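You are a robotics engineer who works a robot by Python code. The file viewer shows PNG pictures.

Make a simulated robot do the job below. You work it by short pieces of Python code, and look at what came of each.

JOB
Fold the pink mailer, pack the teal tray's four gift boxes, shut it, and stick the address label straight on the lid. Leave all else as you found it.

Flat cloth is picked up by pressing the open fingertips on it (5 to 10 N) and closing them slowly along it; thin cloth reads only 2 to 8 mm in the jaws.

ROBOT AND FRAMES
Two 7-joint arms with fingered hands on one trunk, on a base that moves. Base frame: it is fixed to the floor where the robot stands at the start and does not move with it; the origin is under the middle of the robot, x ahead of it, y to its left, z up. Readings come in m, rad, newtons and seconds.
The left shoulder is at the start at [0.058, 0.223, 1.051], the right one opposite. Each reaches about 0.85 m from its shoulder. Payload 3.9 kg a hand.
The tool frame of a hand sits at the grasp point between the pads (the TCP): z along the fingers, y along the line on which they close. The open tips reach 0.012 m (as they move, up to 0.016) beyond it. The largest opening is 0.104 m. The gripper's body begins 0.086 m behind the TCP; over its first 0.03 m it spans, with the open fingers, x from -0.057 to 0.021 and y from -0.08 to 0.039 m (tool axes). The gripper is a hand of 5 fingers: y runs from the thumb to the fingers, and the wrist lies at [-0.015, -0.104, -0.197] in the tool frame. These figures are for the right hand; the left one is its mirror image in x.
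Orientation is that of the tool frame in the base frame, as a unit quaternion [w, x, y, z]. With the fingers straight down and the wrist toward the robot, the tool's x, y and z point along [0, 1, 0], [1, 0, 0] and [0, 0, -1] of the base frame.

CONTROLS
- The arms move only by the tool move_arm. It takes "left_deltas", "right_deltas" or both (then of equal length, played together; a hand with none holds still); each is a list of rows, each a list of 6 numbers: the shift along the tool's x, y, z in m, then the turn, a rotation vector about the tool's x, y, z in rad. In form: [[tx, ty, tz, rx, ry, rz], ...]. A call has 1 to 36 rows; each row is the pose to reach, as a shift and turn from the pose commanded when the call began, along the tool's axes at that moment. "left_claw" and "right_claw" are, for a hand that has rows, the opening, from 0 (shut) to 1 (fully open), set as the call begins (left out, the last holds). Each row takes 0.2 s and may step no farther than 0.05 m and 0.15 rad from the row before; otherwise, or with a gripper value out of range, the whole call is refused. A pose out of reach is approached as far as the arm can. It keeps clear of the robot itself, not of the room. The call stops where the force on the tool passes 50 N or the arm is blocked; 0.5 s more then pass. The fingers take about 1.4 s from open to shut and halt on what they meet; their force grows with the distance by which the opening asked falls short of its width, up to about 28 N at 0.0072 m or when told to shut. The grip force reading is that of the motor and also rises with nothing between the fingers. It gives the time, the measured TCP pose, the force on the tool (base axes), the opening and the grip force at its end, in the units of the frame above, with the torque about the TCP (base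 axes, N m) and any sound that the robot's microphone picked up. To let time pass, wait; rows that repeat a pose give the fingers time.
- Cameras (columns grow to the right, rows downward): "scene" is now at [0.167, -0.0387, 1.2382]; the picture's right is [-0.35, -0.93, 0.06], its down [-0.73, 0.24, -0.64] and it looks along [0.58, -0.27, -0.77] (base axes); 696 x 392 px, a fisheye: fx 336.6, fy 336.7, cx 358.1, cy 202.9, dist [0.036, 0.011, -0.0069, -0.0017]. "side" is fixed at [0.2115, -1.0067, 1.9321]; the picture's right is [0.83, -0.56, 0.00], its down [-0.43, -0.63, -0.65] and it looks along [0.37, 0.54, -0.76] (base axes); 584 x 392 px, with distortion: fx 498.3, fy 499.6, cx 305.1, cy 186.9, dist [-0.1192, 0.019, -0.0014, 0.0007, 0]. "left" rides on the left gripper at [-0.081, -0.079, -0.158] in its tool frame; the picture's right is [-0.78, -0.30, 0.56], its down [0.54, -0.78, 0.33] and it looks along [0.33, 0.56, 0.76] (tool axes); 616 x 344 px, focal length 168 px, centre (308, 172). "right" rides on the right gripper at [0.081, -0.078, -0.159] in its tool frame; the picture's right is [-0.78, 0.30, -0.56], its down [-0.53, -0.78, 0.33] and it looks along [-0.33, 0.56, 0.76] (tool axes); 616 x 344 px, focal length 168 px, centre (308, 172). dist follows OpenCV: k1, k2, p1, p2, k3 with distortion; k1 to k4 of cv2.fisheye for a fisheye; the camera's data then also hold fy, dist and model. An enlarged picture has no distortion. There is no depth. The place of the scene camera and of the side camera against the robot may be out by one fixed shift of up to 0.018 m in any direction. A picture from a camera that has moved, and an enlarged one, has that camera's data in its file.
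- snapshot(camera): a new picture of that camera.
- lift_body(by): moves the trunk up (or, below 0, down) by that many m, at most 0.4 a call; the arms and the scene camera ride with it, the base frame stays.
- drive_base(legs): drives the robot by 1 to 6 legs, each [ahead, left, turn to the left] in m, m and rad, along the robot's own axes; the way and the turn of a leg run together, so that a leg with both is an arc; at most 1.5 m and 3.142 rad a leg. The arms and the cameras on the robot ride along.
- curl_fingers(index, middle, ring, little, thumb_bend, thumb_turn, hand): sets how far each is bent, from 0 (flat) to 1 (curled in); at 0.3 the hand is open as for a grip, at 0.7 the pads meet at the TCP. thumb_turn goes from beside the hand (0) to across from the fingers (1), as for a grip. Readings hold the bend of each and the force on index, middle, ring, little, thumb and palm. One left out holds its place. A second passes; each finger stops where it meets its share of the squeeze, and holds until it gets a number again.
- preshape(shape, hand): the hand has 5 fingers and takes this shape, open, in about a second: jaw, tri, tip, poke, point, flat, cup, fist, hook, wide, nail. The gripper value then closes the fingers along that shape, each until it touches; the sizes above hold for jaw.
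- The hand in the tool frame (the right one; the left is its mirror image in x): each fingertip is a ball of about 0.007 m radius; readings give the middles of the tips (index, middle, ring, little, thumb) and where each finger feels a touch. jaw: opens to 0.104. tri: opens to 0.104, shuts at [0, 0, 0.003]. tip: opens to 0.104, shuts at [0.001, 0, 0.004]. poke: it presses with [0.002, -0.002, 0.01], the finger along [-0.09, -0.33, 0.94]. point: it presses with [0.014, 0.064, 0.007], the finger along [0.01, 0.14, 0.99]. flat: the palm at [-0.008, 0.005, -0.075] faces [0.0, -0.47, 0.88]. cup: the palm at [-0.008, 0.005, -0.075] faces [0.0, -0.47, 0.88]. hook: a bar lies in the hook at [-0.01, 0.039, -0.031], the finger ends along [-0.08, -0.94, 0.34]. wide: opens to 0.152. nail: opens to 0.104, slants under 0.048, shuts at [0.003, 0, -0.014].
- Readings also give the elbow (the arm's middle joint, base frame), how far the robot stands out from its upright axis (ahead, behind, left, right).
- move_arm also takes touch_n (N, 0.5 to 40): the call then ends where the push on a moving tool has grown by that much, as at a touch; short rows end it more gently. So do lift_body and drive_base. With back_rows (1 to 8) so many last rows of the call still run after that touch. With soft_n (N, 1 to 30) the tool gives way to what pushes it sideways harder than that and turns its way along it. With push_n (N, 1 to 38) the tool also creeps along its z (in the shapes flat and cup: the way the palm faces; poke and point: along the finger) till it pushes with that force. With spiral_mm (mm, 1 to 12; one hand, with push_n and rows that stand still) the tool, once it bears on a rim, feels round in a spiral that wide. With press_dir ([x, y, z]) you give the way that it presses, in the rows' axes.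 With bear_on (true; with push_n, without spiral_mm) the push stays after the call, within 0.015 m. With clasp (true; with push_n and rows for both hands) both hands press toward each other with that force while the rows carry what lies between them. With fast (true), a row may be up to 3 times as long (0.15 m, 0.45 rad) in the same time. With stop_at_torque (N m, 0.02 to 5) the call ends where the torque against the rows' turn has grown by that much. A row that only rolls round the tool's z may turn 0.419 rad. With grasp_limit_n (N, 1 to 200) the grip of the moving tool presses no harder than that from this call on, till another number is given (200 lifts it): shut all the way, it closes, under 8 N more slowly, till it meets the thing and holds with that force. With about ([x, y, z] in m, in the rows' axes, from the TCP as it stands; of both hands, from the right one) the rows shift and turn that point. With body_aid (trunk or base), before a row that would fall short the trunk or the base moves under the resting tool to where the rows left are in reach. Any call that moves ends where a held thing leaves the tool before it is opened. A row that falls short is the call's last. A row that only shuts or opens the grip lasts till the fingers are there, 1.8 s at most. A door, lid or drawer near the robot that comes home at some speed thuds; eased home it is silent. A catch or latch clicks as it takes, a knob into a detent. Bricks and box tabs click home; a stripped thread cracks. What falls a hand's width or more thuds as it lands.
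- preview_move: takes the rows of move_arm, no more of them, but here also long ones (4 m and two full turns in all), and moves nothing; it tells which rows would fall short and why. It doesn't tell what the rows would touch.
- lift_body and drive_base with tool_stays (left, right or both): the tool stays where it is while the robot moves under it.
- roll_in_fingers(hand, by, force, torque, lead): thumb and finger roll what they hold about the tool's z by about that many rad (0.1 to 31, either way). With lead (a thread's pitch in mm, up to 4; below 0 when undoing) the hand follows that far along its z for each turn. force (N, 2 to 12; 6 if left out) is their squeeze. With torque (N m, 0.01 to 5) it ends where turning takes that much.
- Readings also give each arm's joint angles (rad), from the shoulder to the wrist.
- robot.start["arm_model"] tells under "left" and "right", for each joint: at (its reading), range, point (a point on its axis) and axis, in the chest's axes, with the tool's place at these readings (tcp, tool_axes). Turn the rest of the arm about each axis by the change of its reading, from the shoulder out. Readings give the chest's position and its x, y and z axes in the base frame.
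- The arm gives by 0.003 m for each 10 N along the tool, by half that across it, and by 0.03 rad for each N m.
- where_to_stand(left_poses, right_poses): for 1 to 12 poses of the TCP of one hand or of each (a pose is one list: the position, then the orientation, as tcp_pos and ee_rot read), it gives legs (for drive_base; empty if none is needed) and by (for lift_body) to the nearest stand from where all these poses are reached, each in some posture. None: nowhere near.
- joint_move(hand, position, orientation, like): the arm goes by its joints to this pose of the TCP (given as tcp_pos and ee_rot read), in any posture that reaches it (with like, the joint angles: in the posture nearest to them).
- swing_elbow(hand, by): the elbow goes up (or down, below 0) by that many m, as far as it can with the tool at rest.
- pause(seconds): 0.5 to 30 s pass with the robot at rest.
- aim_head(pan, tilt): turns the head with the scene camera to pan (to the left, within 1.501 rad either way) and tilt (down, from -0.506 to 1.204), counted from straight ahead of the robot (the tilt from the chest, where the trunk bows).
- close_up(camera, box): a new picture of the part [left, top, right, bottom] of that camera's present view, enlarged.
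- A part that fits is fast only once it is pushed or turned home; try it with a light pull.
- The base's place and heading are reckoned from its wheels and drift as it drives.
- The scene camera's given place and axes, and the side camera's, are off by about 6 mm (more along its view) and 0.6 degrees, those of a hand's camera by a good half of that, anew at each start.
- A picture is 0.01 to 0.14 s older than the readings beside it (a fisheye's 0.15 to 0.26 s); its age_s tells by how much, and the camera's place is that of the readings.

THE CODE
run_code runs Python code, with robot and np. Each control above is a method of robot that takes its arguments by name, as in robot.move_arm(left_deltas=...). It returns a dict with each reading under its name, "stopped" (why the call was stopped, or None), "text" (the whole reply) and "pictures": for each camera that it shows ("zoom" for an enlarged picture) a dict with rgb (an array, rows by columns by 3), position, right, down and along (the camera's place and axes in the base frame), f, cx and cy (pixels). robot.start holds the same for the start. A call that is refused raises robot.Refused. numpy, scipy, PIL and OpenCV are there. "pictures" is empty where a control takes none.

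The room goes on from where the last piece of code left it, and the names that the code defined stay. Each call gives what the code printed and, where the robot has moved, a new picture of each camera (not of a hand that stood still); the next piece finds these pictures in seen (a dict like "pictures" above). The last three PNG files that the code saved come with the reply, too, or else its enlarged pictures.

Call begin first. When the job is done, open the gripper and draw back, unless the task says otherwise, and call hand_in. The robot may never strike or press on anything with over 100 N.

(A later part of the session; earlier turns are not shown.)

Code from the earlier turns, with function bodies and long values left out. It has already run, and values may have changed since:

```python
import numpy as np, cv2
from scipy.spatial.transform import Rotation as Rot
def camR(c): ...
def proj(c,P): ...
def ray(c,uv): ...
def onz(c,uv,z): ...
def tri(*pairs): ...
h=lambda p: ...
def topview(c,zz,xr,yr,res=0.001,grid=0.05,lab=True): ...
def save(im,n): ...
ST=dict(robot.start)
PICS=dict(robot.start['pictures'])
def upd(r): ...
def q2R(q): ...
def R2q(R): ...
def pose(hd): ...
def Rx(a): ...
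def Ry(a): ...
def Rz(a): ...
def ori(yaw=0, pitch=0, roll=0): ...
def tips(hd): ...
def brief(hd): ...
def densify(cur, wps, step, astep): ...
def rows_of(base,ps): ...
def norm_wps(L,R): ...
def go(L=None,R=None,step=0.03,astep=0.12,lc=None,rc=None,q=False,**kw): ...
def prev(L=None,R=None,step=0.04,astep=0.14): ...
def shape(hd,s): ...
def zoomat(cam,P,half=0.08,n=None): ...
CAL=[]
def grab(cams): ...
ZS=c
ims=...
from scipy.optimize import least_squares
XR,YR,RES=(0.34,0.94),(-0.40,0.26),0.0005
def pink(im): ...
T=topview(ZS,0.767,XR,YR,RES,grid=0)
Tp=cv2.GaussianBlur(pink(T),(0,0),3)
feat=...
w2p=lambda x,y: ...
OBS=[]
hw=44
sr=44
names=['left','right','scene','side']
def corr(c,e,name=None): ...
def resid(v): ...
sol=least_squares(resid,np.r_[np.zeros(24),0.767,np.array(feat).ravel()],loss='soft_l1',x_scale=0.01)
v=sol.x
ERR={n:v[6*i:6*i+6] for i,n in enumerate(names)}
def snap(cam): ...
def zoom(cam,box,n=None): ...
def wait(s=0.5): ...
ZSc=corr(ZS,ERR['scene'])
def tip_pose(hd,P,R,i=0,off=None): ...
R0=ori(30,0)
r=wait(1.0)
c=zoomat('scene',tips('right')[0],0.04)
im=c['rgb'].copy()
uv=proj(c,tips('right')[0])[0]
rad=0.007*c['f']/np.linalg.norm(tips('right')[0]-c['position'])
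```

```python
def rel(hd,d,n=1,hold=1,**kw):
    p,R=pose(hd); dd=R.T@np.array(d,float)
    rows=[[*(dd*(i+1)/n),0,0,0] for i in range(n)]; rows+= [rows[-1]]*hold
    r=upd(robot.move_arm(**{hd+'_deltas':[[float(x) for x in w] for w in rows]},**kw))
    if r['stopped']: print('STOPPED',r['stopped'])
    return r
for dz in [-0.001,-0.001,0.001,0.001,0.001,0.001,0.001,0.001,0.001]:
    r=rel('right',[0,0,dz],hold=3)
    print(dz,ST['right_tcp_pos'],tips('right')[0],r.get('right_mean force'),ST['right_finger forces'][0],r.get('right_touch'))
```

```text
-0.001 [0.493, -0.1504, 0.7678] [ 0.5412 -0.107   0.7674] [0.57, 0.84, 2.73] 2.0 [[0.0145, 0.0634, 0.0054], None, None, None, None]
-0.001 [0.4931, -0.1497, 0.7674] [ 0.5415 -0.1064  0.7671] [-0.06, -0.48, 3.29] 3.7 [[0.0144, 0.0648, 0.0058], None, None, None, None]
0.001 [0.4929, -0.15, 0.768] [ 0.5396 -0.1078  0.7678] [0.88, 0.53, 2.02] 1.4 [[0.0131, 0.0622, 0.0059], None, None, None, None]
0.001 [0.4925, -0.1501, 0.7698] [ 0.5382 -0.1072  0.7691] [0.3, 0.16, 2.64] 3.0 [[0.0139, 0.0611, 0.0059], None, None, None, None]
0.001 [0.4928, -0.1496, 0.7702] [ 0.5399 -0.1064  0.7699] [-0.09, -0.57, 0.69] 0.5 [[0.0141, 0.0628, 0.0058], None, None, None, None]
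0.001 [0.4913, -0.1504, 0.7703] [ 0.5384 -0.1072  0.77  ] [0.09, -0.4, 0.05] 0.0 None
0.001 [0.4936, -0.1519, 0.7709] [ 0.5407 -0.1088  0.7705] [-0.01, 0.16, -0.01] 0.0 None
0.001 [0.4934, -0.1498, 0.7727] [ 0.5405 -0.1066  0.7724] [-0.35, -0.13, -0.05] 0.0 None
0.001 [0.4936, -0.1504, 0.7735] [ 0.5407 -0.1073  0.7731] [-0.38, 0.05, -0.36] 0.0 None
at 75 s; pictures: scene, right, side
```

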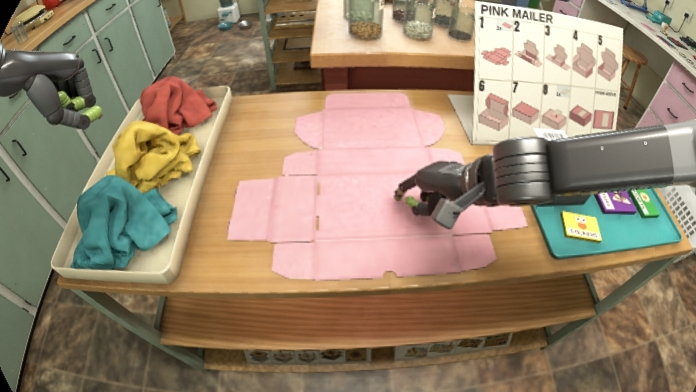

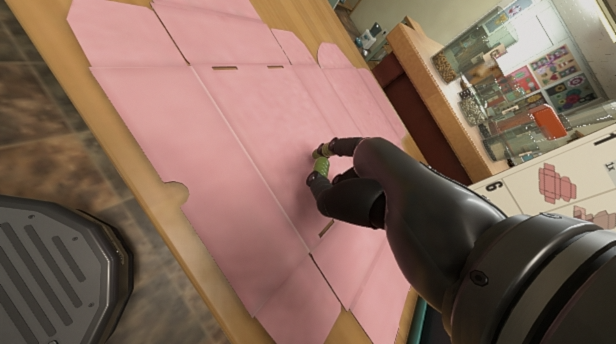

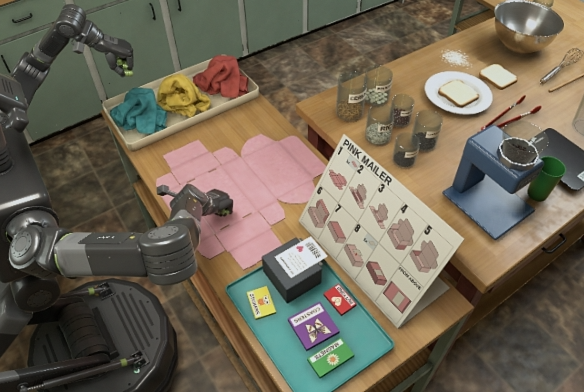

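```python
sol=least_squares(lambda v:np.r_[resid(v),(v[24]-0.764)/0.0001],v,loss='soft_l1',x_scale=0.01)
v=sol.x; ERR={n:v[6*i:6*i+6] for i,n in enumerate(names)}; print(ERR,v[24],np.median(np.abs(sol.fun)))
ZT=0.764
ZSc=corr(ZS,ERR['scene'])
save(topview(ZSc,ZT,(0.36,0.90),(-0.36,0.22),0.0005,grid=0),'a.png')
CMD={hd:pose(hd) for hd in('left','right')}
def sync(hd,k=1.0):
    p,R=pose(hd); p0,R0=CMD[hd]
    CMD[hd]=(p0+k*(p-p0),R0@Rot.from_rotvec(k*Rot.from_matrix(R0.T@R).as_rotvec()).as_matrix())
def norm_wps(L,R):
    w={}
    for hd,x in (('left',L),('right',R)):
        if x is None: continue
        if isinstance(x,tuple): x=[x]
        w[hd]=[(np.array(p,float),CMD[hd][1] if r is None else r) for p,r in x]
    return w
def go(L=None,R=None,step=0.03,astep=0.12,lc=None,rc=None,q=False,hold=2,**kw):
    w=norm_wps(L,R); d=densify({hd:CMD[hd] for hd in w},w,step,astep)
    for hd in d: d[hd]+=[d[hd][-1]]*hold
    n=len(next(iter(d.values()))); r=None
    for i in range(0,n,36):
        a=dict(kw)
        for hd in d:
            a[hd+'_deltas']=rows_of(CMD[hd],d[hd][i:i+36])
        if i==0:
            if lc is not None: a['left_claw']=lc
            if rc is not None: a['right_claw']=rc
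        r=upd(robot.move_arm(**a))
        for hd in d: CMD[hd]=d[hd][min(n,i+36)-1]
        if r['stopped'] or kw.get('push_n'):
            if r['stopped']: print('STOPPED:',r['stopped'][:200])
            wait(0.5)
            for hd in d: sync(hd)
            if r['stopped']: break
        elif any(np.linalg.norm(pose(hd)[0]-CMD[hd][0])>0.012 for hd in d):
            print('SHORT',[(hd,pose(hd)[0]-CMD[hd][0]) for hd in d],[l for l in r['text'].split('\n') if ':' not in l[:26]]); wait(0.5)
            for hd in d: sync(hd)
            break
    else:
        if hold>=2 and not kw.get('push_n'):
            for hd in d:
                if max(ST[hd+'_finger forces'])<0.4 and np.linalg.norm(ST[hd+'_wrist_force'])<2.5: sync(hd,0.3)
    if not q:
        for hd in w: brief(hd)
    return r
def rel(hd,d,**kw):
    p,R=CMD[hd]; return go(**{hd[0].upper():(p+np.array(d,float),R)},**kw)
def brief(hd):
    p,R=pose(hd)
    print(hd,'p',p,'err',((p-CMD[hd][0])*1000).round(1),'z',R[:,2].round(2),'F',ST.get(hd+'_mean force'),'w',ST[hd+'_gripper_width'],'ff',ST[hd+'_finger forces'])
def upd(r):
    for hd in('left','right'): ST.pop(hd+'_touch',None); ST.pop(hd+'_mean force',None)
    for k,v in r.items():
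        if k!='pictures': ST[k]=v
    if 'sound' in r['text'] or 'heard' in r['text']: print('SOUND',[l for l in r['text'].split('\n') if 'sound' in l or 'heard' in l])
    return r
wait(0.5); sync('left'); sync('right')
rel('right',[0,0,0.04])
```

```text
{'left': array([ 0.0009, -0.0021, -0.0028, -0.0095,  0.0078,  0.0042]), 'right': array([-0.0029,  0.0001,  0.0072, -0.0071, -0.0036,  0.0003]), 'scene': array([ 0.0105,  0.0082,  0.0064, -0.0046,  0.0004, -0.0058]), 'side': array([-0.002 ,  0.004 , -0.0029, -0.0004,  0.007 , -0.0058])} 0.7640144544965377 0.6139840144113693
right p [ 0.4944 -0.151   0.8111] err [ 0.7 -0.2 -1.7] z [-0.  0. -1.] F [-0.36, -0.23, -0.02] w 0.0001 ff [0.1, 0.0, 0.0, 0.0, 0.1, 0.0]
at 77 s; pictures: scene, right, side, a.png
```

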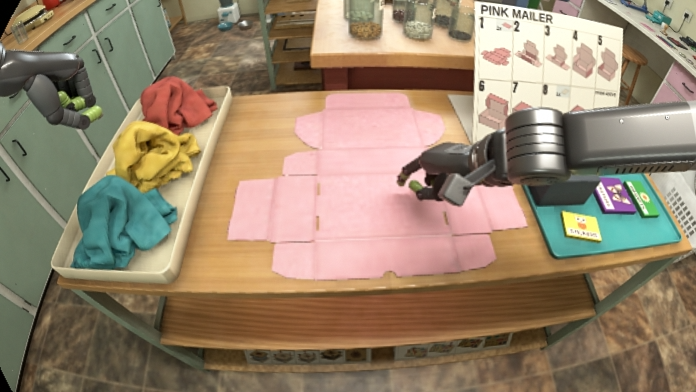

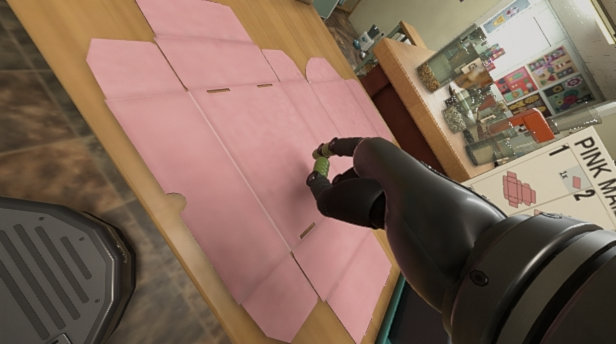

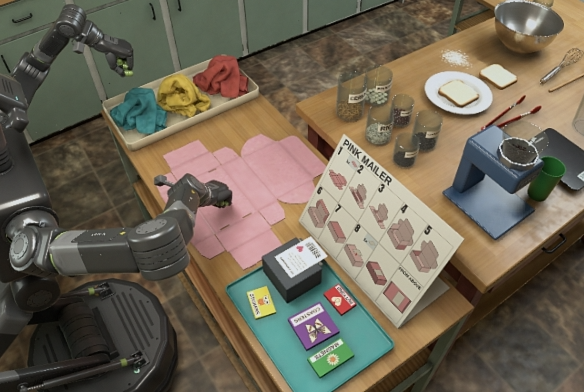

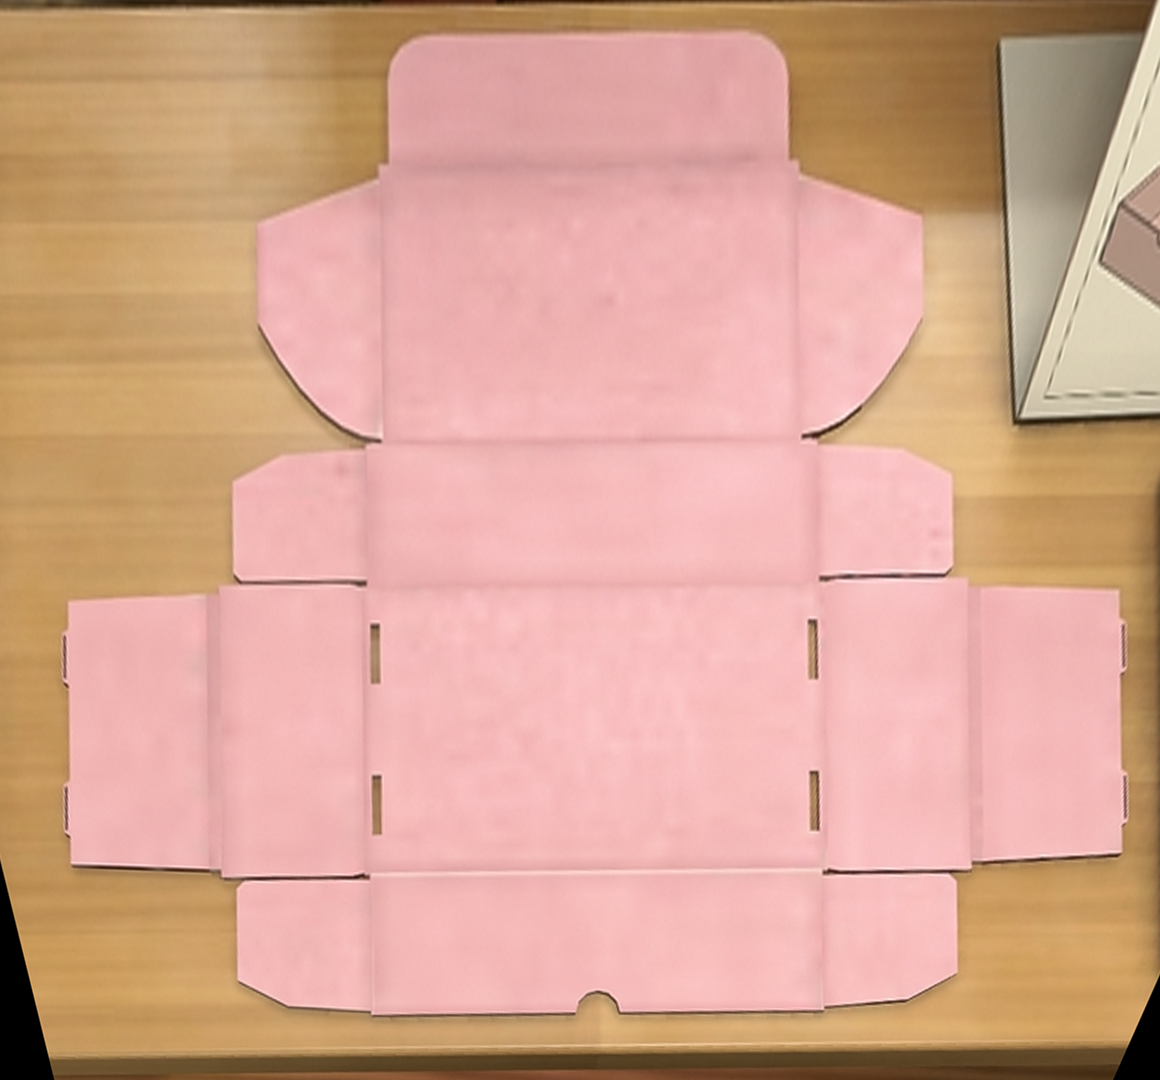

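```python
BOX={'x':0.536,'y':-0.0775,'yaw':0.53}
ANG=dict(F=0,B=0,lid=0,tuck=0,FL=0,FR=0,BL=0,BR=0,SL=0,SR=0,rL=0,rR=0,iL=0,iR=0,wL=0,wR=0)
HA,HB=0.072,0.115
def T4(R=np.eye(3),p=(0,0,0)):
    M=np.eye(4);M[:3,:3]=R;M[:3,3]=p;return M
# each panel frame: x outward from the hinge, y along the hinge, z the inner face's normal
def child(M,p,yaw,a): return M@T4(Rz(yaw)@Ry(-a),(*p,0))
def frames(box=None,ang=None):
    b=box or BOX; a=dict(ANG); a.update(ang or {})
    F={'base':T4(Rz(b['yaw']),(b['x'],b['y'],ZT))}
    F['F']=child(F['base'],(-HA,0),180,a['F']); F['B']=child(F['base'],(HA,0),0,a['B'])
    F['FL']=child(F['F'],(0,-0.113),-90,a['FL']); F['FR']=child(F['F'],(0,0.113),90,a['FR'])
    F['BL']=child(F['B'],(0,0.113),90,a['BL']); F['BR']=child(F['B'],(0,-0.113),-90,a['BR'])
    F['lid']=child(F['B'],(0.0715,0),0,a['lid']); F['tuck']=child(F['lid'],(0.139,0),0,a['tuck'])
    F['wL']=child(F['lid'],(0,0.1045),90,a['wL']); F['wR']=child(F['lid'],(0,-0.1045),-90,a['wR'])
    for s,sg in(('L',1),('R',-1)):
        F['S'+s]=child(F['base'],(0,sg*HB),90*sg,a['S'+s]); F['r'+s]=child(F['S'+s],(0.0715,0),0,a['r'+s]); F['i'+s]=child(F['r'+s],(0.0065,0),0,a['i'+s])
    return F
rect=lambda l,w,w2=None:[(0,-w),(l,-(w2 or w)),(l,w2 or w),(0,w)]
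ear=[(0,0.002),(0.063,0.002),(0.067,0.006),(0.067,0.052),(0.042,0.065),(0,0.068)]
wing=[(0,0.001),(0.012,0.003),(0.027,0.013),(0.045,0.033),(0.062,0.059),(0.062,0.110),(0,0.132)]
mir=lambda P:[(x,-y) for x,y in P]
POLY={'base':[(-HA,-HB),(HA,-HB),(HA,HB),(-HA,HB)],'F':[(0,-0.113),(0.07,-0.113),(0.07,-0.011),(0.06,-0.005),(0.06,0.005),(0.07,0.011),(0.07,0.113),(0,0.113)],'B':rect(0.0715,0.113),'lid':rect(0.139,0.1045),
'tuck':[(0,-0.1),(0.045,-0.1),(0.059,-0.094),(0.0645,-0.08),(0.0645,0.08),(0.059,0.094),(0.045,0.1),(0,0.1)],
'FL':ear,'FR':mir(ear),'BL':mir(ear),'BR':ear,'wL':mir(wing),'wR':wing}
for s in 'LR': POLY['S'+s]=rect(0.0715,0.0725);POLY['r'+s]=rect(0.0065,0.069);POLY['i'+s]=rect(0.069,0.069,0.0655)
def W(panel,p,box=None,ang=None):
    p=list(p)+[0]*(3-len(p)); return (frames(box,ang)[panel]@np.r_[p,1])[:3]
def overlay(c,box=None,ang=None,only=None,showtips=True):
    im=c['rgb'].copy(); F=frames(box,ang)
    for k,P in POLY.items():
        if only and k not in only: continue
        P=np.array(P+[P[0]]); P=np.vstack([np.linspace(P[i],P[i+1],6) for i in range(len(P)-1)])
        uv=proj(c,(np.c_[P,np.zeros(len(P)),np.ones(len(P))]@F[k].T)[:,:3]); uv=uv[~np.isnan(uv).any(1)]
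        if len(uv): cv2.polylines(im,[np.round(np.clip(uv,-5000,5000)*8).astype(np.int32)],False,(0,60,255),1,cv2.LINE_AA,3)
    if showtips:
        for hd in('left','right'):
            for t in tips(hd):
                uv=proj(c,t)[0]
                if not np.isnan(uv).any() and abs(uv).max()<3000: cv2.circle(im,tuple(int(round(x)) for x in uv),2,(255,0,0),-1)
    return im
save(overlay(ZSc,showtips=False),'b.png')
go(R=([0.47,-0.12,0.93],ori(60)))
shape('right','nail')
prev(R=([0.45,-0.08,0.95],ori(80,0,35)))
go(R=([0.45,-0.08,0.95],ori(80,0,35)),rc=0.44)
wait(0.8); print(ST['right_fingertips'],ST['right_bend'])
c=zoomat('scene',pose('right')[0]+pose('right')[1]@[0,0,-0.03],0.075); p,R=pose('right')
print('view in tool',R.T@(p-c['position']))
im=c['rgb'].copy()
for zz in np.arange(-0.08,0.011,0.01):
    uv=proj(c,[p+R@[0,-0.08,zz],p+R@[0,0.08,zz]]); cv2.line(im,tuple(uv[0].astype(int).tolist()),tuple(uv[1].astype(int).tolist()),(255,0,0) if abs(zz)<1e-6 else (0,0,255),1)
for yy in np.arange(-0.08,0.081,0.01):
    uv=proj(c,[p+R@[0,yy,-0.08],p+R@[0,yy,0.01]]); cv2.line(im,tuple(uv[0].astype(int).tolist()),tuple(uv[1].astype(int).tolist()),(255,0,0) if abs(yy)<1e-6 else (0,0,255),1)
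save(cv2.addWeighted(im,0.4,c['rgb'],0.6,0),'a.png')
```

```text
right p [ 0.4681 -0.1191  0.932 ] err [-1.3  0.6  1.4] z [-0. -0. -1.] F [-0.86, 0.33, 0.22] w 0.0001 ff [0.0, 0.0, 0.0, 0.0, 0.1, 0.0]
every row is in reach
right fingertips at the last pose, as now bent (base frame): [[0.46, -0.022, 0.948], [0.483, -0.091, 0.983], [0.501, -0.098, 0.982], [0.514, -0.101, 0.98], [0.439, -0.138, 0.948]]
right p [ 0.4487 -0.0772  0.9501] err [-0.9  2.   0.1] z [-0.56  0.1  -0.82] F [-0.33, 0.36, 0.01] w 0.0455 ff [0.0, 0.1, 0.0, 0.0, 0.1, 0.0]
[[0.0011, 0.03, -0.0144], [-0.0086, -0.0043, -0.0471], [-0.0249, -0.0073, -0.0545], [-0.0373, -0.0084, -0.0617], [0.0007, -0.0307, -0.0134]] [0.61, 0.93, 0.95, 0.96, 0.39, 1.0]
view in tool [-0.3896 -0.0153  0.0648]
at 82 s; pictures: scene, right, side, b.png, a.png
```

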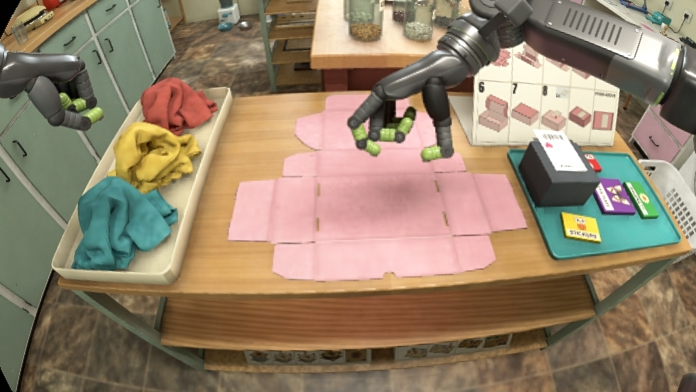

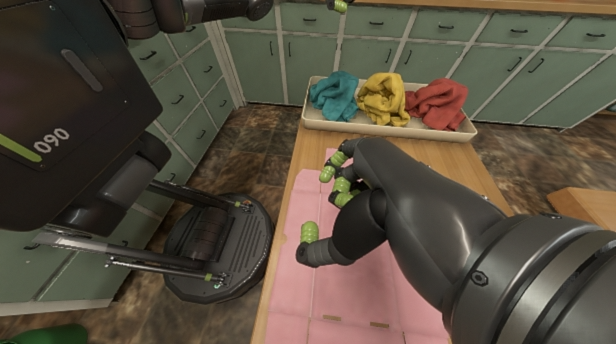

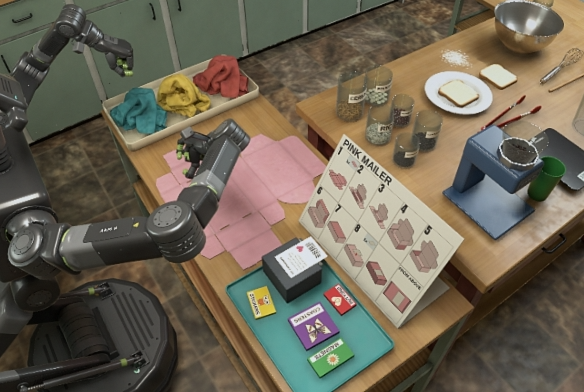

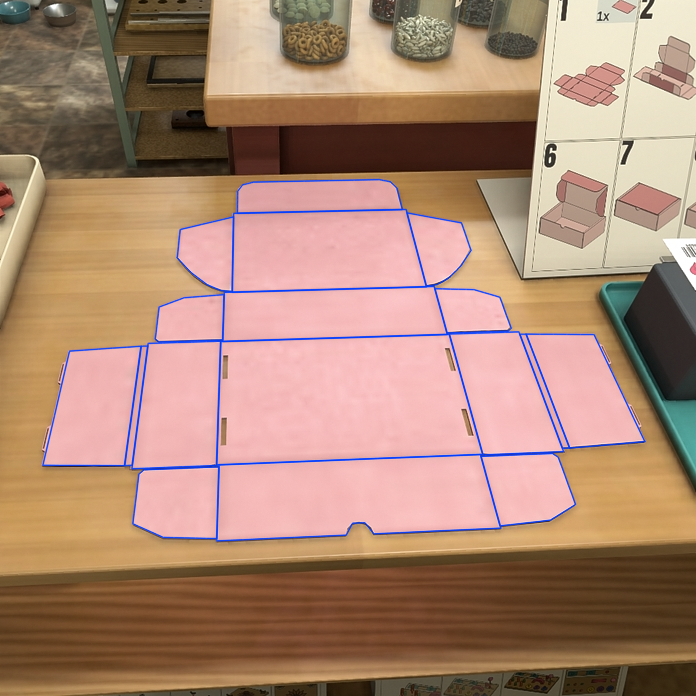

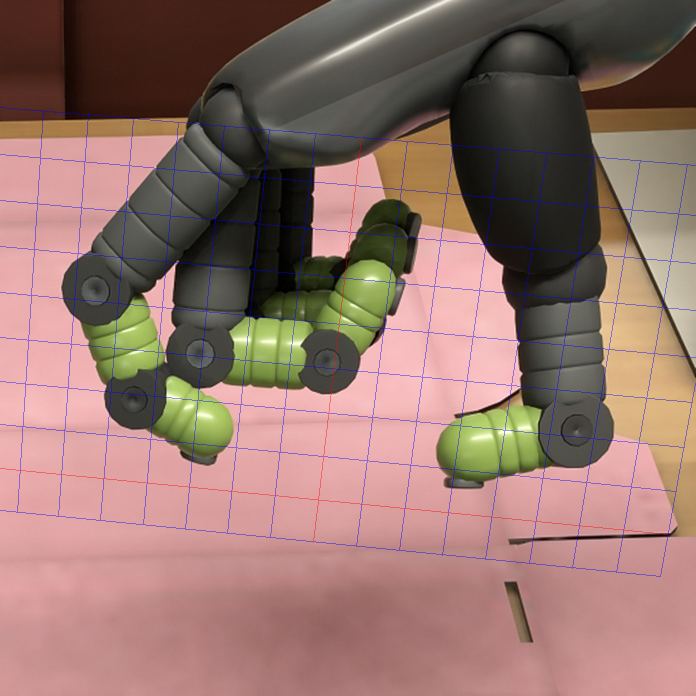

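```python
go(R=([0.43,-0.17,0.88],ori(15)))
r=upd(robot.curl_fingers(index=0.95,hand='right')); wait(0.5)
print(ST['right_fingertips'],ST['right_bend'])
shape('left','jaw')
prev(L=[([0.55,0.06,0.90],ori(-85)),([0.55,0.03,0.776],ori(-85))])
go(L=[([0.55,0.06,0.90],ori(-85)),([0.55,0.03,0.80],ori(-85))],lc=1.0)
go(L=([0.55,0.03,0.765],ori(-85)),step=0.002,touch_n=6)
print(tips('left'))
go(R=tip_pose('right',[0.382,-0.15,0.79],ori(10),4))
print(tips('right'))
c=zoomat('scene',tips('right')[4],0.06); save(overlay(c),'a.png')
```

```text
right p [ 0.4289 -0.1708  0.8803] err [-0.8 -0.6  0.2] z [ 0.  0. -1.] F [-0.27, -0.53, -0.04] w 0.0458 ff [0.1, 0.0, 0.1, 0.0, 0.1, 0.0]
[[0.0052, -0.0101, -0.0451], [-0.0086, -0.0043, -0.0471], [-0.0249, -0.0073, -0.0545], [-0.0373, -0.0084, -0.0617], [0.0007, -0.0307, -0.0134]] [0.92, 0.93, 0.95, 0.96, 0.39, 1.0]
every row is in reach
left fingertips at the last pose, as now bent (base frame): [[0.549, -0.025, 0.773], [0.566, -0.026, 0.773], [0.582, -0.025, 0.777], [0.597, -0.016, 0.792], [0.544, 0.089, 0.774]]
left p [0.5479 0.0294 0.8025] err [-1.5 -0.4  1.7] z [-0.  0. -1.] F [0.15, 0.03, 0.11] w 0.1029 ff [0.0, 0.0, 0.0, 0.1, 0.1, 0.1]
STOPPED: stopped in row 18 (left hand): the force on the tool changed by as much as was asked; the commanded pose now lies on the row's line, as far along as the tool got
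left p [0.5517 0.03   0.7751] err [0. 0. 0.] z [ 0.  0. -1.] F [0.07, 0.35, 1.68] w 0.103 ff [0.1, 1.8, 0.0, 0.0, 0.1, 0.0]
[[ 0.5504 -0.0245  0.7706]
 [ 0.5695 -0.0281  0.7708]
 [ 0.5837 -0.0278  0.7756]
 [ 0.5993 -0.0229  0.7946]
 [ 0.5464  0.0888  0.7735]]
right p [ 0.4114 -0.1426  0.7754] err [-0.7  1.9 -0.8] z [-0.  0. -1.] F [0.12, 0.12, -0.01] w 0.0246 ff [0.1, 0.0, 0.0, 0.1, 0.0, 0.0]
[[ 0.3995 -0.1394  0.8245]
 [ 0.4087 -0.1519  0.8225]
 [ 0.4086 -0.1685  0.8299]
 [ 0.4097 -0.1809  0.8371]
 [ 0.3811 -0.1473  0.7888]]
at 99 s; pictures: scene, right, left, side, a.png
```

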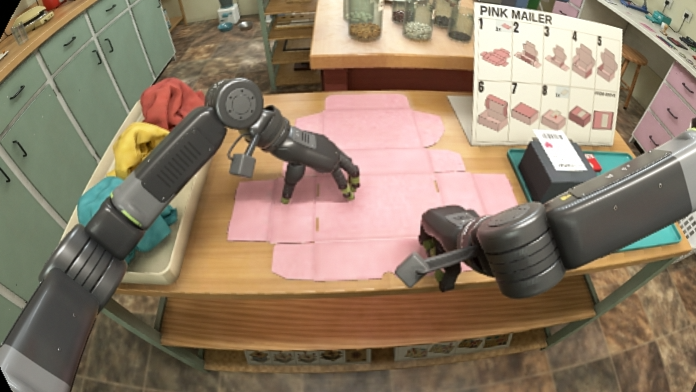

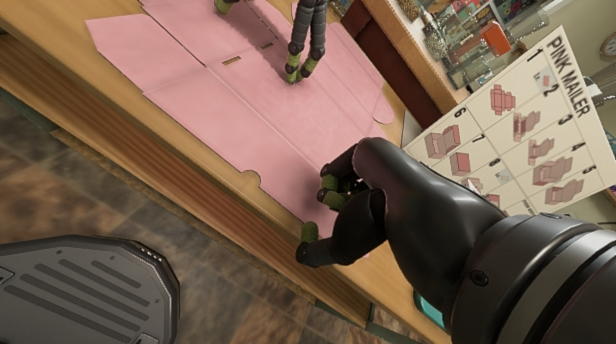

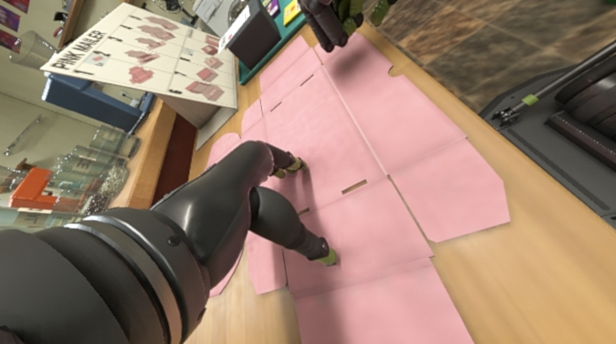

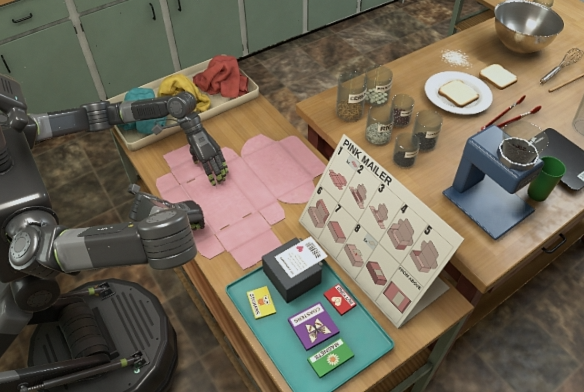

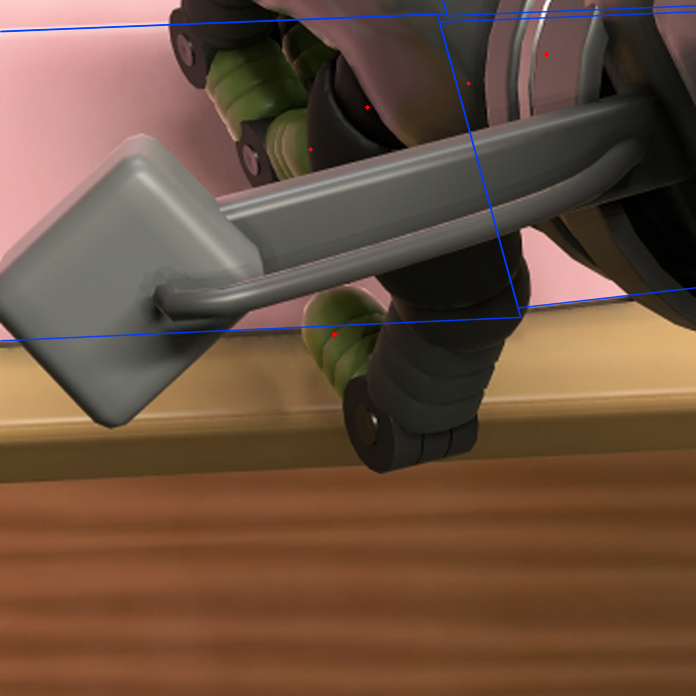

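```python
rel('left',[0,0,-0.003],hold=3)
go(R=tip_pose('right',[0.383,-0.15,0.762],ori(10),4),step=0.002,touch_n=2.5)
print(tips('right')[4],ST.get('right_touch'))
rel('right',[0,0,-0.001],hold=3); print(tips('right')[4],ST.get('right_touch'))
for i in range(3):
    rel('right',[0.003,0,0],step=0.001,hold=3); print(tips('right')[4],ST.get('right_touch'))
c=zoomat('right',tips('right')[4],0.03,'a.png')
c=zoomat('left',tips('right')[4],0.03,'b.png')
```

```text
left p [0.5515 0.0298 0.7746] err [-0.2 -0.2  2.5] z [ 0.01 -0.01 -1.  ] F [0.72, 0.9, 4.58] w 0.103 ff [0.0, 5.3, 0.0, 0.1, 0.0, 0.0]
STOPPED: stopped in row 13 (right hand): the force on the tool changed by as much as was asked; the commanded pose now lies on the row's line, as far along as the tool got
right p [ 0.4129 -0.1443  0.7532] err [0. 0. 0.] z [-0.  0. -1.] F [-0.03, 0.15, 0.55] w 0.0246 ff [0.0, 0.1, 0.0, 0.0, 0.4, 0.0]
[ 0.3821 -0.1485  0.7681] [None, None, None, None, [-0.0017, -0.0266, -0.0064]]
right p [ 0.4131 -0.1448  0.7531] err [ 0.2 -0.5  0.9] z [-0. -0. -1.] F [-0.72, 0.12, 2.66] w 0.0246 ff [0.0, 0.0, 0.1, 0.0, 2.6, 0.0]
[ 0.3823 -0.1489  0.768 ] [None, None, None, None, [-0.0023, -0.0259, -0.0058]]
right p [ 0.4176 -0.1447  0.7524] err [ 1.7 -0.4  0.2] z [-0.  0. -1.] F [0.08, 0.27, -0.11] w 0.0246 ff [0.1, 0.1, 0.0, 0.0, 0.6, 0.1]
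[ 0.3868 -0.1489  0.7673] [None, None, None, None, [-0.0016, -0.0259, -0.0059]]
right p [ 0.4193 -0.1441  0.7542] err [0.3 0.1 1.4] z [-0.  0. -1.] F [-0.08, 0.11, 0.29] w 0.0246 ff [0.0, 0.1, 0.1, 0.0, 0.3, 0.0]
[ 0.3885 -0.1483  0.7691] [None, None, None, None, [-0.0017, -0.0261, -0.0056]]
right p [ 0.4211 -0.146   0.7528] err [-0.9 -1.8  0. ] z [-0.  0. -1.] F [-2.11, -0.15, 3.68] w 0.0247 ff [0.1, 0.0, 0.0, 0.0, 3.8, 0.0]
[ 0.3904 -0.1503  0.7661] [None, None, None, None, [-0.0017, -0.0266, -0.0063]]
at 108 s; pictures: scene, right, side, a.png, b.png
```

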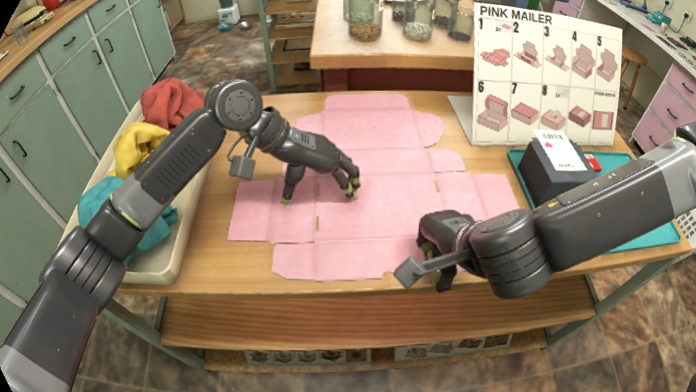

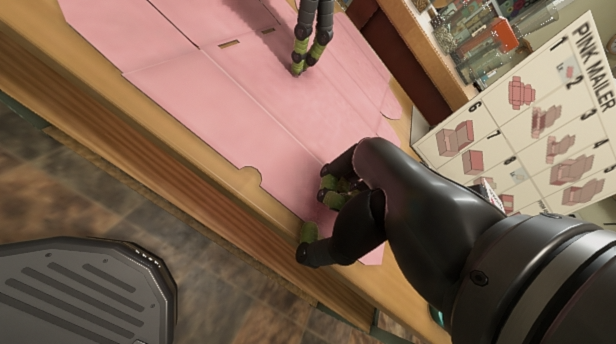

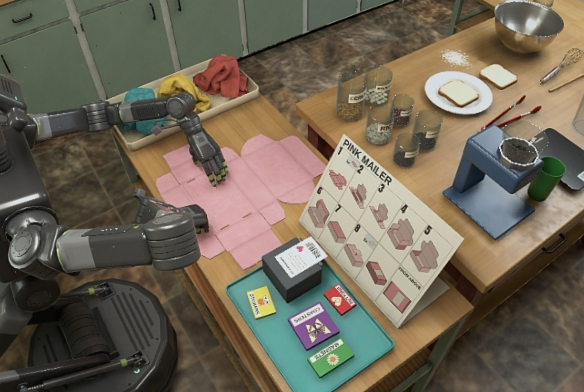

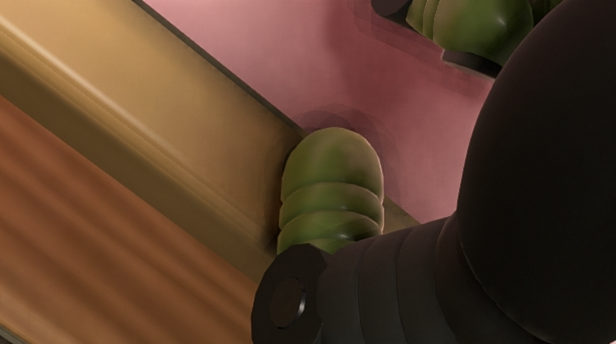

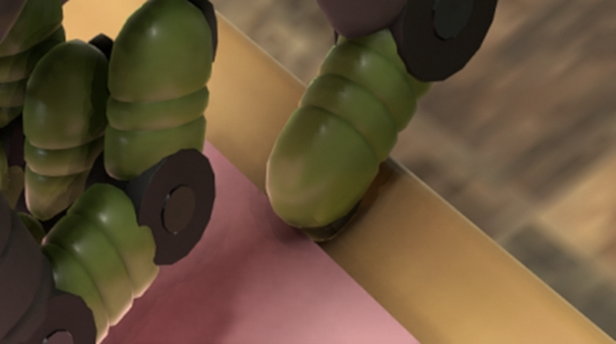

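```python
rel('right',[0.003,0,0],step=0.001,hold=3); print(tips('right')[4],ST.get('right_touch'))
c=zoomat('left',tips('right')[4],0.03,'a.png')
rel('right',[0.001,0,0.008],step=0.001,hold=3); print(tips('right')[4],ST.get('right_touch'))
c=zoomat('left',tips('right')[4],0.04,'b.png')
```

```text
right p [ 0.4247 -0.1463  0.7531] err [-0.3 -2.1  0.3] z [-0. -0. -1.] F [-1.86, -0.28, 3.54] w 0.0247 ff [0.0, 0.0, 0.0, 0.1, 3.7, 0.0]
[ 0.394  -0.1506  0.7664] [None, None, None, None, [-0.0017, -0.0263, -0.0062]]
right p [ 0.4279 -0.1452  0.7604] err [ 1.3 -0.7 -0.3] z [-0.  0. -1.] F [0.25, 0.1, 0.23] w 0.0247 ff [0.0, 0.1, 0.1, 0.0, 0.0, 0.1]
[ 0.3972 -0.1496  0.7736] None
at 112 s; pictures: scene, right, side, a.png, b.png
```

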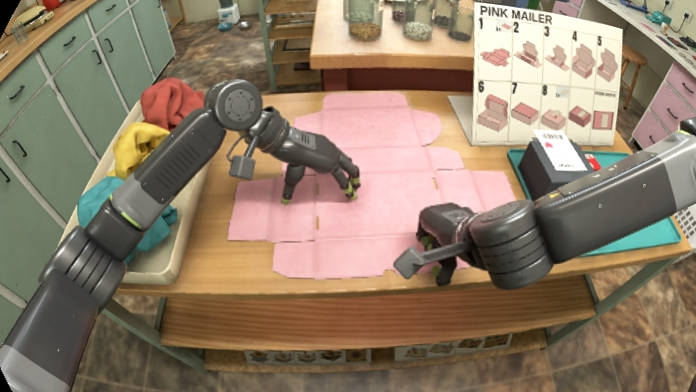

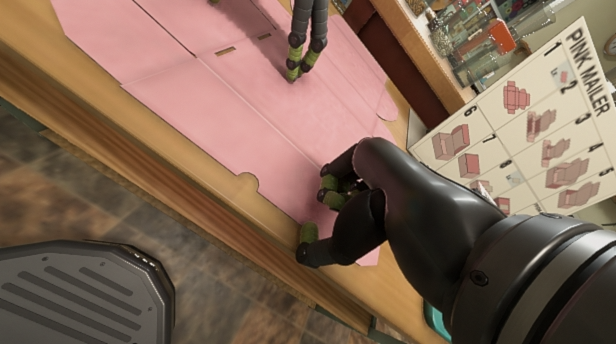

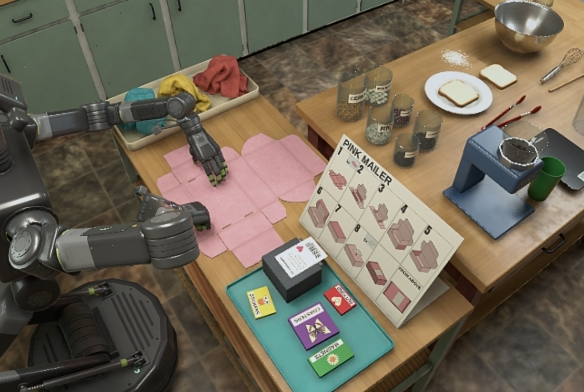

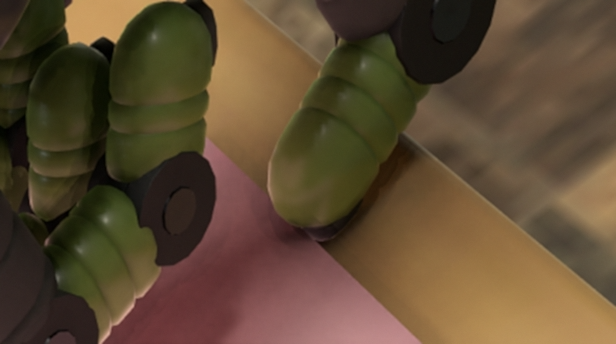

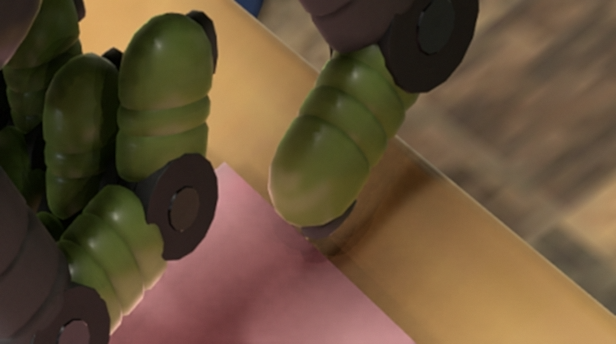

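```python
from scipy.optimize import minimize
def masks(c):
    im=cv2.GaussianBlur(c['rgb'],(0,0),0.8).astype(np.float32)+1; r,g,b=im[...,0],im[...,1],im[...,2]
    pk=(b/g>0.93)&(r/g>1.13)&(r>70)&(b/r>0.55)
    wood=(b/g<0.85)&(r/g>1.1)&(r>60)
    return pk,wood
def sil(c,box,ang,sc=1):
    H,Wd=c['rgb'].shape[:2]; m=np.zeros((H,Wd),np.uint8); F=frames(box,ang)
    for k,P in POLY.items():
        P=np.array(P); uv=proj(c,(np.c_[P,np.zeros(len(P)),np.ones(len(P))]@F[k].T)[:,:3])
        if np.isnan(uv).any(): continue
        cv2.fillPoly(m,[np.round(np.clip(uv,-5000,5000)*16).astype(np.int32)],255,cv2.LINE_AA,4)
    return m.astype(np.float32)/255
def autofit(cs,keys=(),pose_=True,commit=True):
    ms=[]
    for c in cs:
        pk,wood=masks(c); ms.append(wood.astype(np.float32)-pk.astype(np.float32))
    pk=['x','y','yaw'] if pose_ else []
    sc=np.array([0.004,0.004,1.5][:len(pk)]+[5.0]*len(keys)); x0=np.array([BOX[k] for k in pk]+[ANG[k] for k in keys],float)
    def un(u):
        x=x0+u*sc; b=dict(BOX); b.update(zip(pk,map(float,x))); return b,dict(zip(keys,map(float,x[len(pk):])))
    def cost(u):
        b,a=un(u); return sum(float((sil(c,b,a)*m).sum()) for c,m in zip(cs,ms))
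    u=np.zeros(len(x0))
    for it in range(2):
        u=minimize(cost,u,method='Nelder-Mead',options=dict(initial_simplex=np.vstack([u,u+np.eye(len(u))]),xatol=0.02,fatol=1,maxfev=150*len(u))).x
    b,a=un(u)
    if commit: BOX.update(b); ANG.update(a)
    print({k:round(x,4) for k,x in b.items()},{k:round(x,1) for k,x in a.items()}); return b,a
def views(half=0.3,dz=0.03):
    P=[BOX['x']+0.03,BOX['y'],ZT+dz]
    return [zoomat('scene',P,half*0.85),zoomat('side',P,half*0.8)]
rel('right',[-0.01,0,0.01],q=True)
cs=views(); autofit(cs); save(overlay(cs[0]),'a.png')
rel('left',[0,0,0.008],q=True)
go(L=([0.55,0.03,0.782],ori(-85,1.8)),q=True)
go(L=([0.55,0.03,0.765],ori(-85,1.8)),step=0.002,touch_n=6)
rel('left',[0,0,-0.005],hold=3,step=0.002)
```

```text
{'x': 0.5406, 'y': -0.0777, 'yaw': 1.2516} {}
STOPPED: stopped in row 9 (left hand): the force on the tool changed by as much as was asked; the commanded pose now lies on the row's line, as far along as the tool got
left p [0.5509 0.0305 0.7732] err [0. 0. 0.] z [ 0.   -0.03 -1.  ] F [-0.45, -0.54, 2.28] w 0.0976 ff [0.1, 0.0, 0.1, 0.0, 2.1, 0.0]
left p [0.5487 0.0306 0.7719] err [-2.2  0.1  3.7] z [ 0.01 -0.03 -1.  ] F [-0.92, 2.27, 9.94] w 0.0956 ff [0.0, 3.1, 0.0, 0.0, 7.8, 0.0]
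at 119 s; pictures: scene, right, left, side, a.png
```

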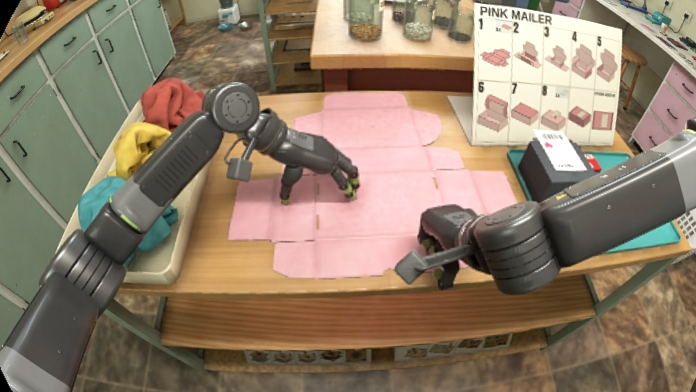

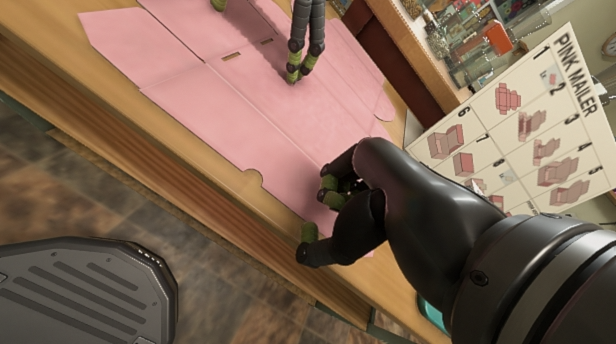

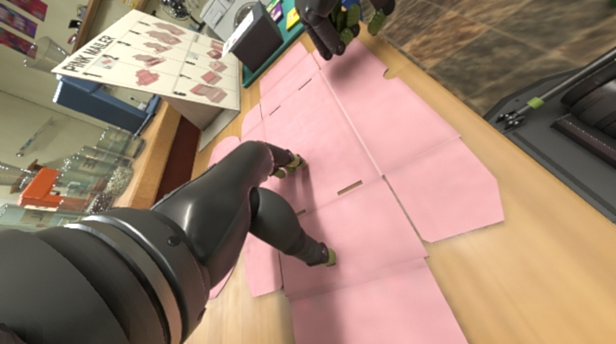

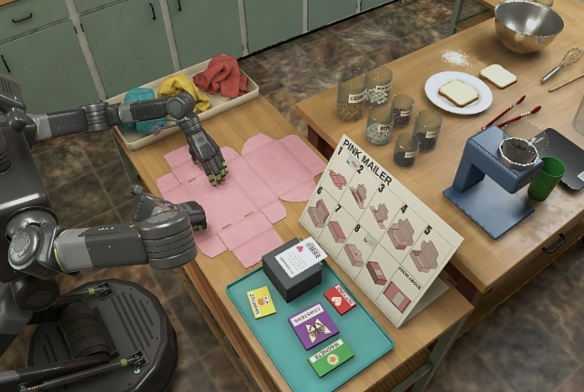

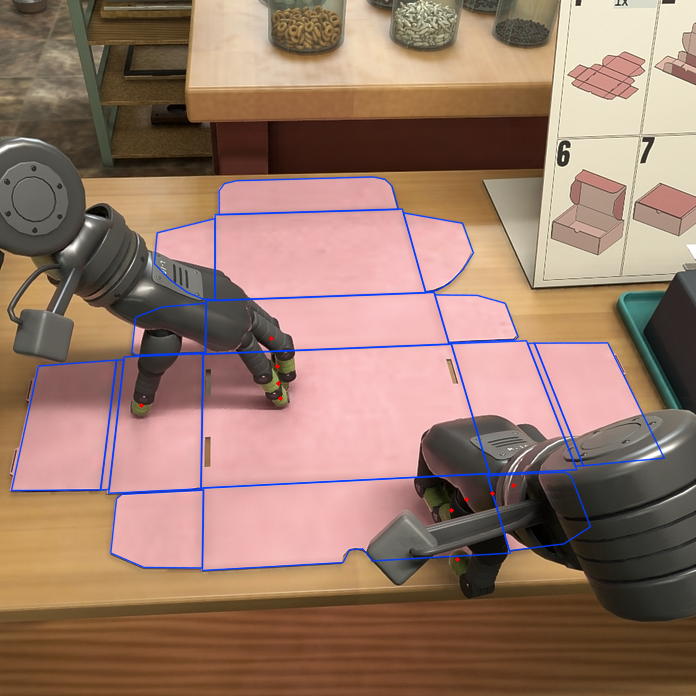

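```python
e=W('F',(0.07,0.04)); print(e)
go(R=tip_pose('right',[e[0]-0.012,e[1],0.776],ori(3),4),q=True)
go(R=tip_pose('right',[e[0]-0.012,e[1],0.762],ori(3),4),step=0.002,touch_n=2.5)
rel('right',[0,0,-0.001],hold=3); print(tips('right')[4],ST.get('right_touch'))
for i in range(6):
    rel('right',[0.0025,0,0],step=0.001,hold=3); print('   ',tips('right')[4],ST.get('right_touch'),ST['left_wrist_force'])
    if ST['right_mean force'][0]<-4.5: break
c=zoomat('left',tips('right')[4],0.03,'a.png')
c=zoomat('right',tips('right')[4],0.03,'b.png')
```

```text
[ 0.3995 -0.1208  0.764 ]
STOPPED: stopped in row 6 (right hand): the force on the tool changed by as much as was asked; the commanded pose now lies on the row's line, as far along as the tool got
right p [ 0.4181 -0.1217  0.7533] err [0. 0. 0.] z [-0. -0. -1.] F [0.1, 0.21, 0.04] w 0.0246 ff [0.0, 0.0, 0.1, 0.0, 0.1, 0.1]
right p [ 0.4186 -0.1209  0.7541] err [0.5 0.8 1.8] z [-0. -0. -1.] F [0.05, -0.54, 2.19] w 0.0246 ff [0.1, 0.1, 0.0, 0.1, 1.9, 0.0]
[ 0.3872 -0.1212  0.7694] [None, None, None, None, [-0.0034, -0.0245, -0.0061]]
right p [ 0.4215 -0.1208  0.7541] err [0.9 0.9 1.8] z [-0. -0. -1.] F [-0.41, -0.06, 0.83] w 0.0245 ff [0.0, 0.0, 0.0, 0.0, 0.6, 0.0]
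    [ 0.3901 -0.1211  0.7694] [None, None, None, None, [-0.0019, -0.0259, -0.0058]] [-0.5, 0.2, 6.1]
right p [ 0.4234 -0.1202  0.7536] err [0.2 1.  0.9] z [-0. -0. -1.] F [-0.16, 0.06, 0.24] w 0.0245 ff [0.1, 0.0, 0.2, 0.0, 0.1, 0.1]
    [ 0.392  -0.1205  0.7689] None [-0.8, 0.4, 5.3]
right p [ 0.4283 -0.1205  0.7535] err [2.6 0.8 0.8] z [-0. -0. -1.] F [-1.77, -0.58, 0.91] w 0.0248 ff [0.0, 0.0, 0.1, 0.0, 2.1, 0.1]
    [ 0.3973 -0.1212  0.7685] [None, None, None, None, [0.0004, -0.0252, -0.0077]] [0.4, 0.9, 5.1]
right p [ 0.4286 -0.121   0.7544] err [0.4 0.3 1.7] z [-0.01  0.   -1.  ] F [-3.26, -0.71, 3.18] w 0.0254 ff [0.0, 0.0, 0.1, 0.0, 4.6, 0.1]
    [ 0.3972 -0.1213  0.7684] [None, None, None, None, [-0.0003, -0.0261, -0.0077]] [1.3, 0.9, 5.1]
right p [ 0.4319 -0.1217  0.7539] err [ 1.2 -0.5  1.2] z [-0.01  0.   -1.  ] F [-3.54, -0.97, 3.3] w 0.0255 ff [0.1, 0.0, 0.0, 0.0, 4.9, 0.0]
    [ 0.4005 -0.122   0.7679] [None, None, None, None, [-0.0013, -0.0271, -0.0082]] [1.1, 0.1, 4.9]
right p [ 0.4337 -0.1194  0.7548] err [0.5 1.8 2.1] z [-0.01  0.   -1.  ] F [-4.05, -2.08, 3.83] w 0.0253 ff [0.0, 0.0, 0.0, 0.0, 5.0, 0.0]
    [ 0.402  -0.1214  0.7688] [None, None, None, None, [-0.0013, -0.0264, -0.0077]] [1.2, 0.8, 5.8]
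at 139 s; pictures: scene, right, side, a.png, b.png
```

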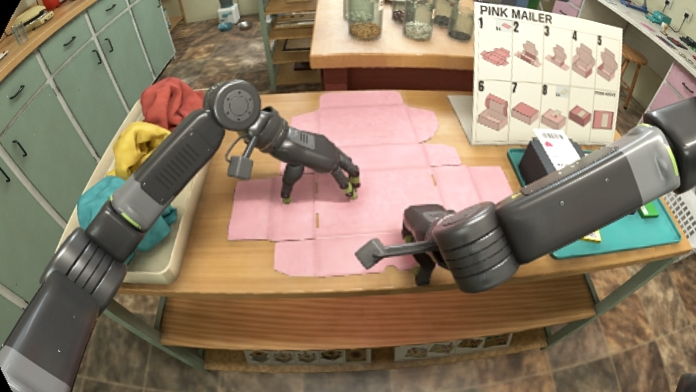

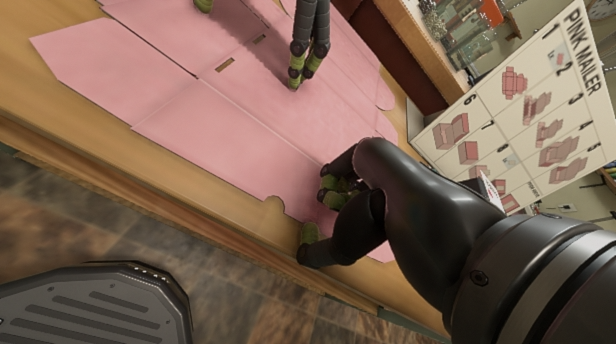

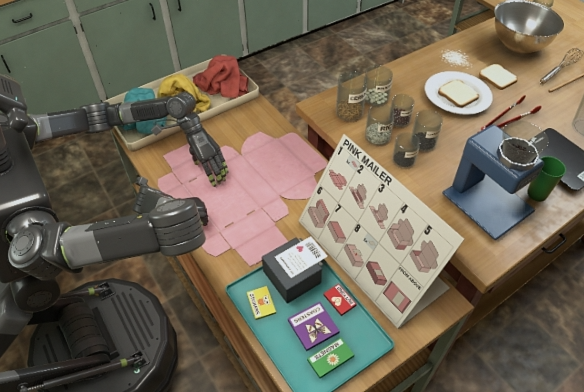

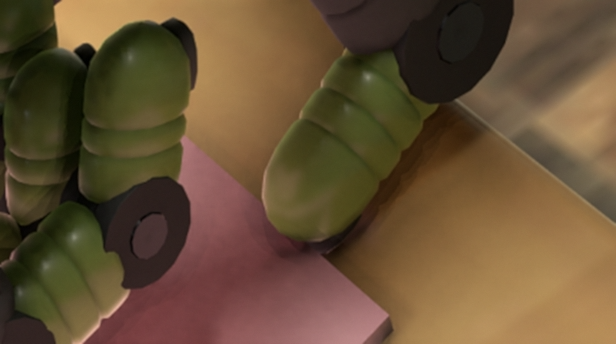

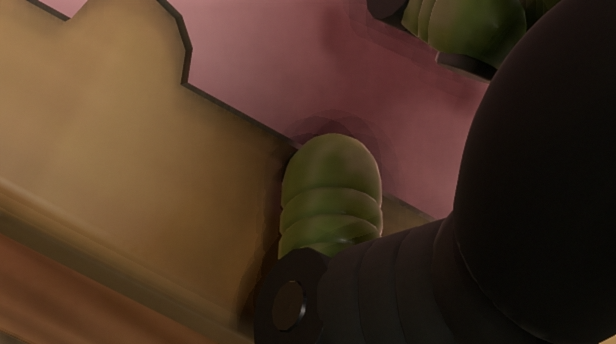

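```python
rel('right',[0.0005,0,0.005],step=0.001,hold=3); print(tips('right')[4],ST.get('right_touch'))
rel('right',[0.001,0,0.006],step=0.001,hold=3); print(tips('right')[4],ST.get('right_touch'))
c=zoomat('left',tips('right')[4],0.04,'a.png')
c=zoomat('scene',[0.41,-0.03,0.77],0.09,'b.png')
```

```text
right p [ 0.4345 -0.1197  0.7578] err [0.6 1.1 0.1] z [-0.  0. -1.] F [-0.2, 0.01, -0.49] w 0.0247 ff [0.1, 0.0, 0.1, 0.0, 0.1, 0.0]
[ 0.4035 -0.1201  0.7717] None
right p [ 0.4365 -0.1203  0.7635] err [ 1.1  0.3 -0.2] z [-0. -0. -1.] F [-0.3, 0.04, 0.1] w 0.0247 ff [0.0, 0.1, 0.0, 0.0, 0.1, 0.1]
[ 0.4055 -0.1207  0.7775] None
at 147 s; pictures: scene, right, side, a.png, b.png
```

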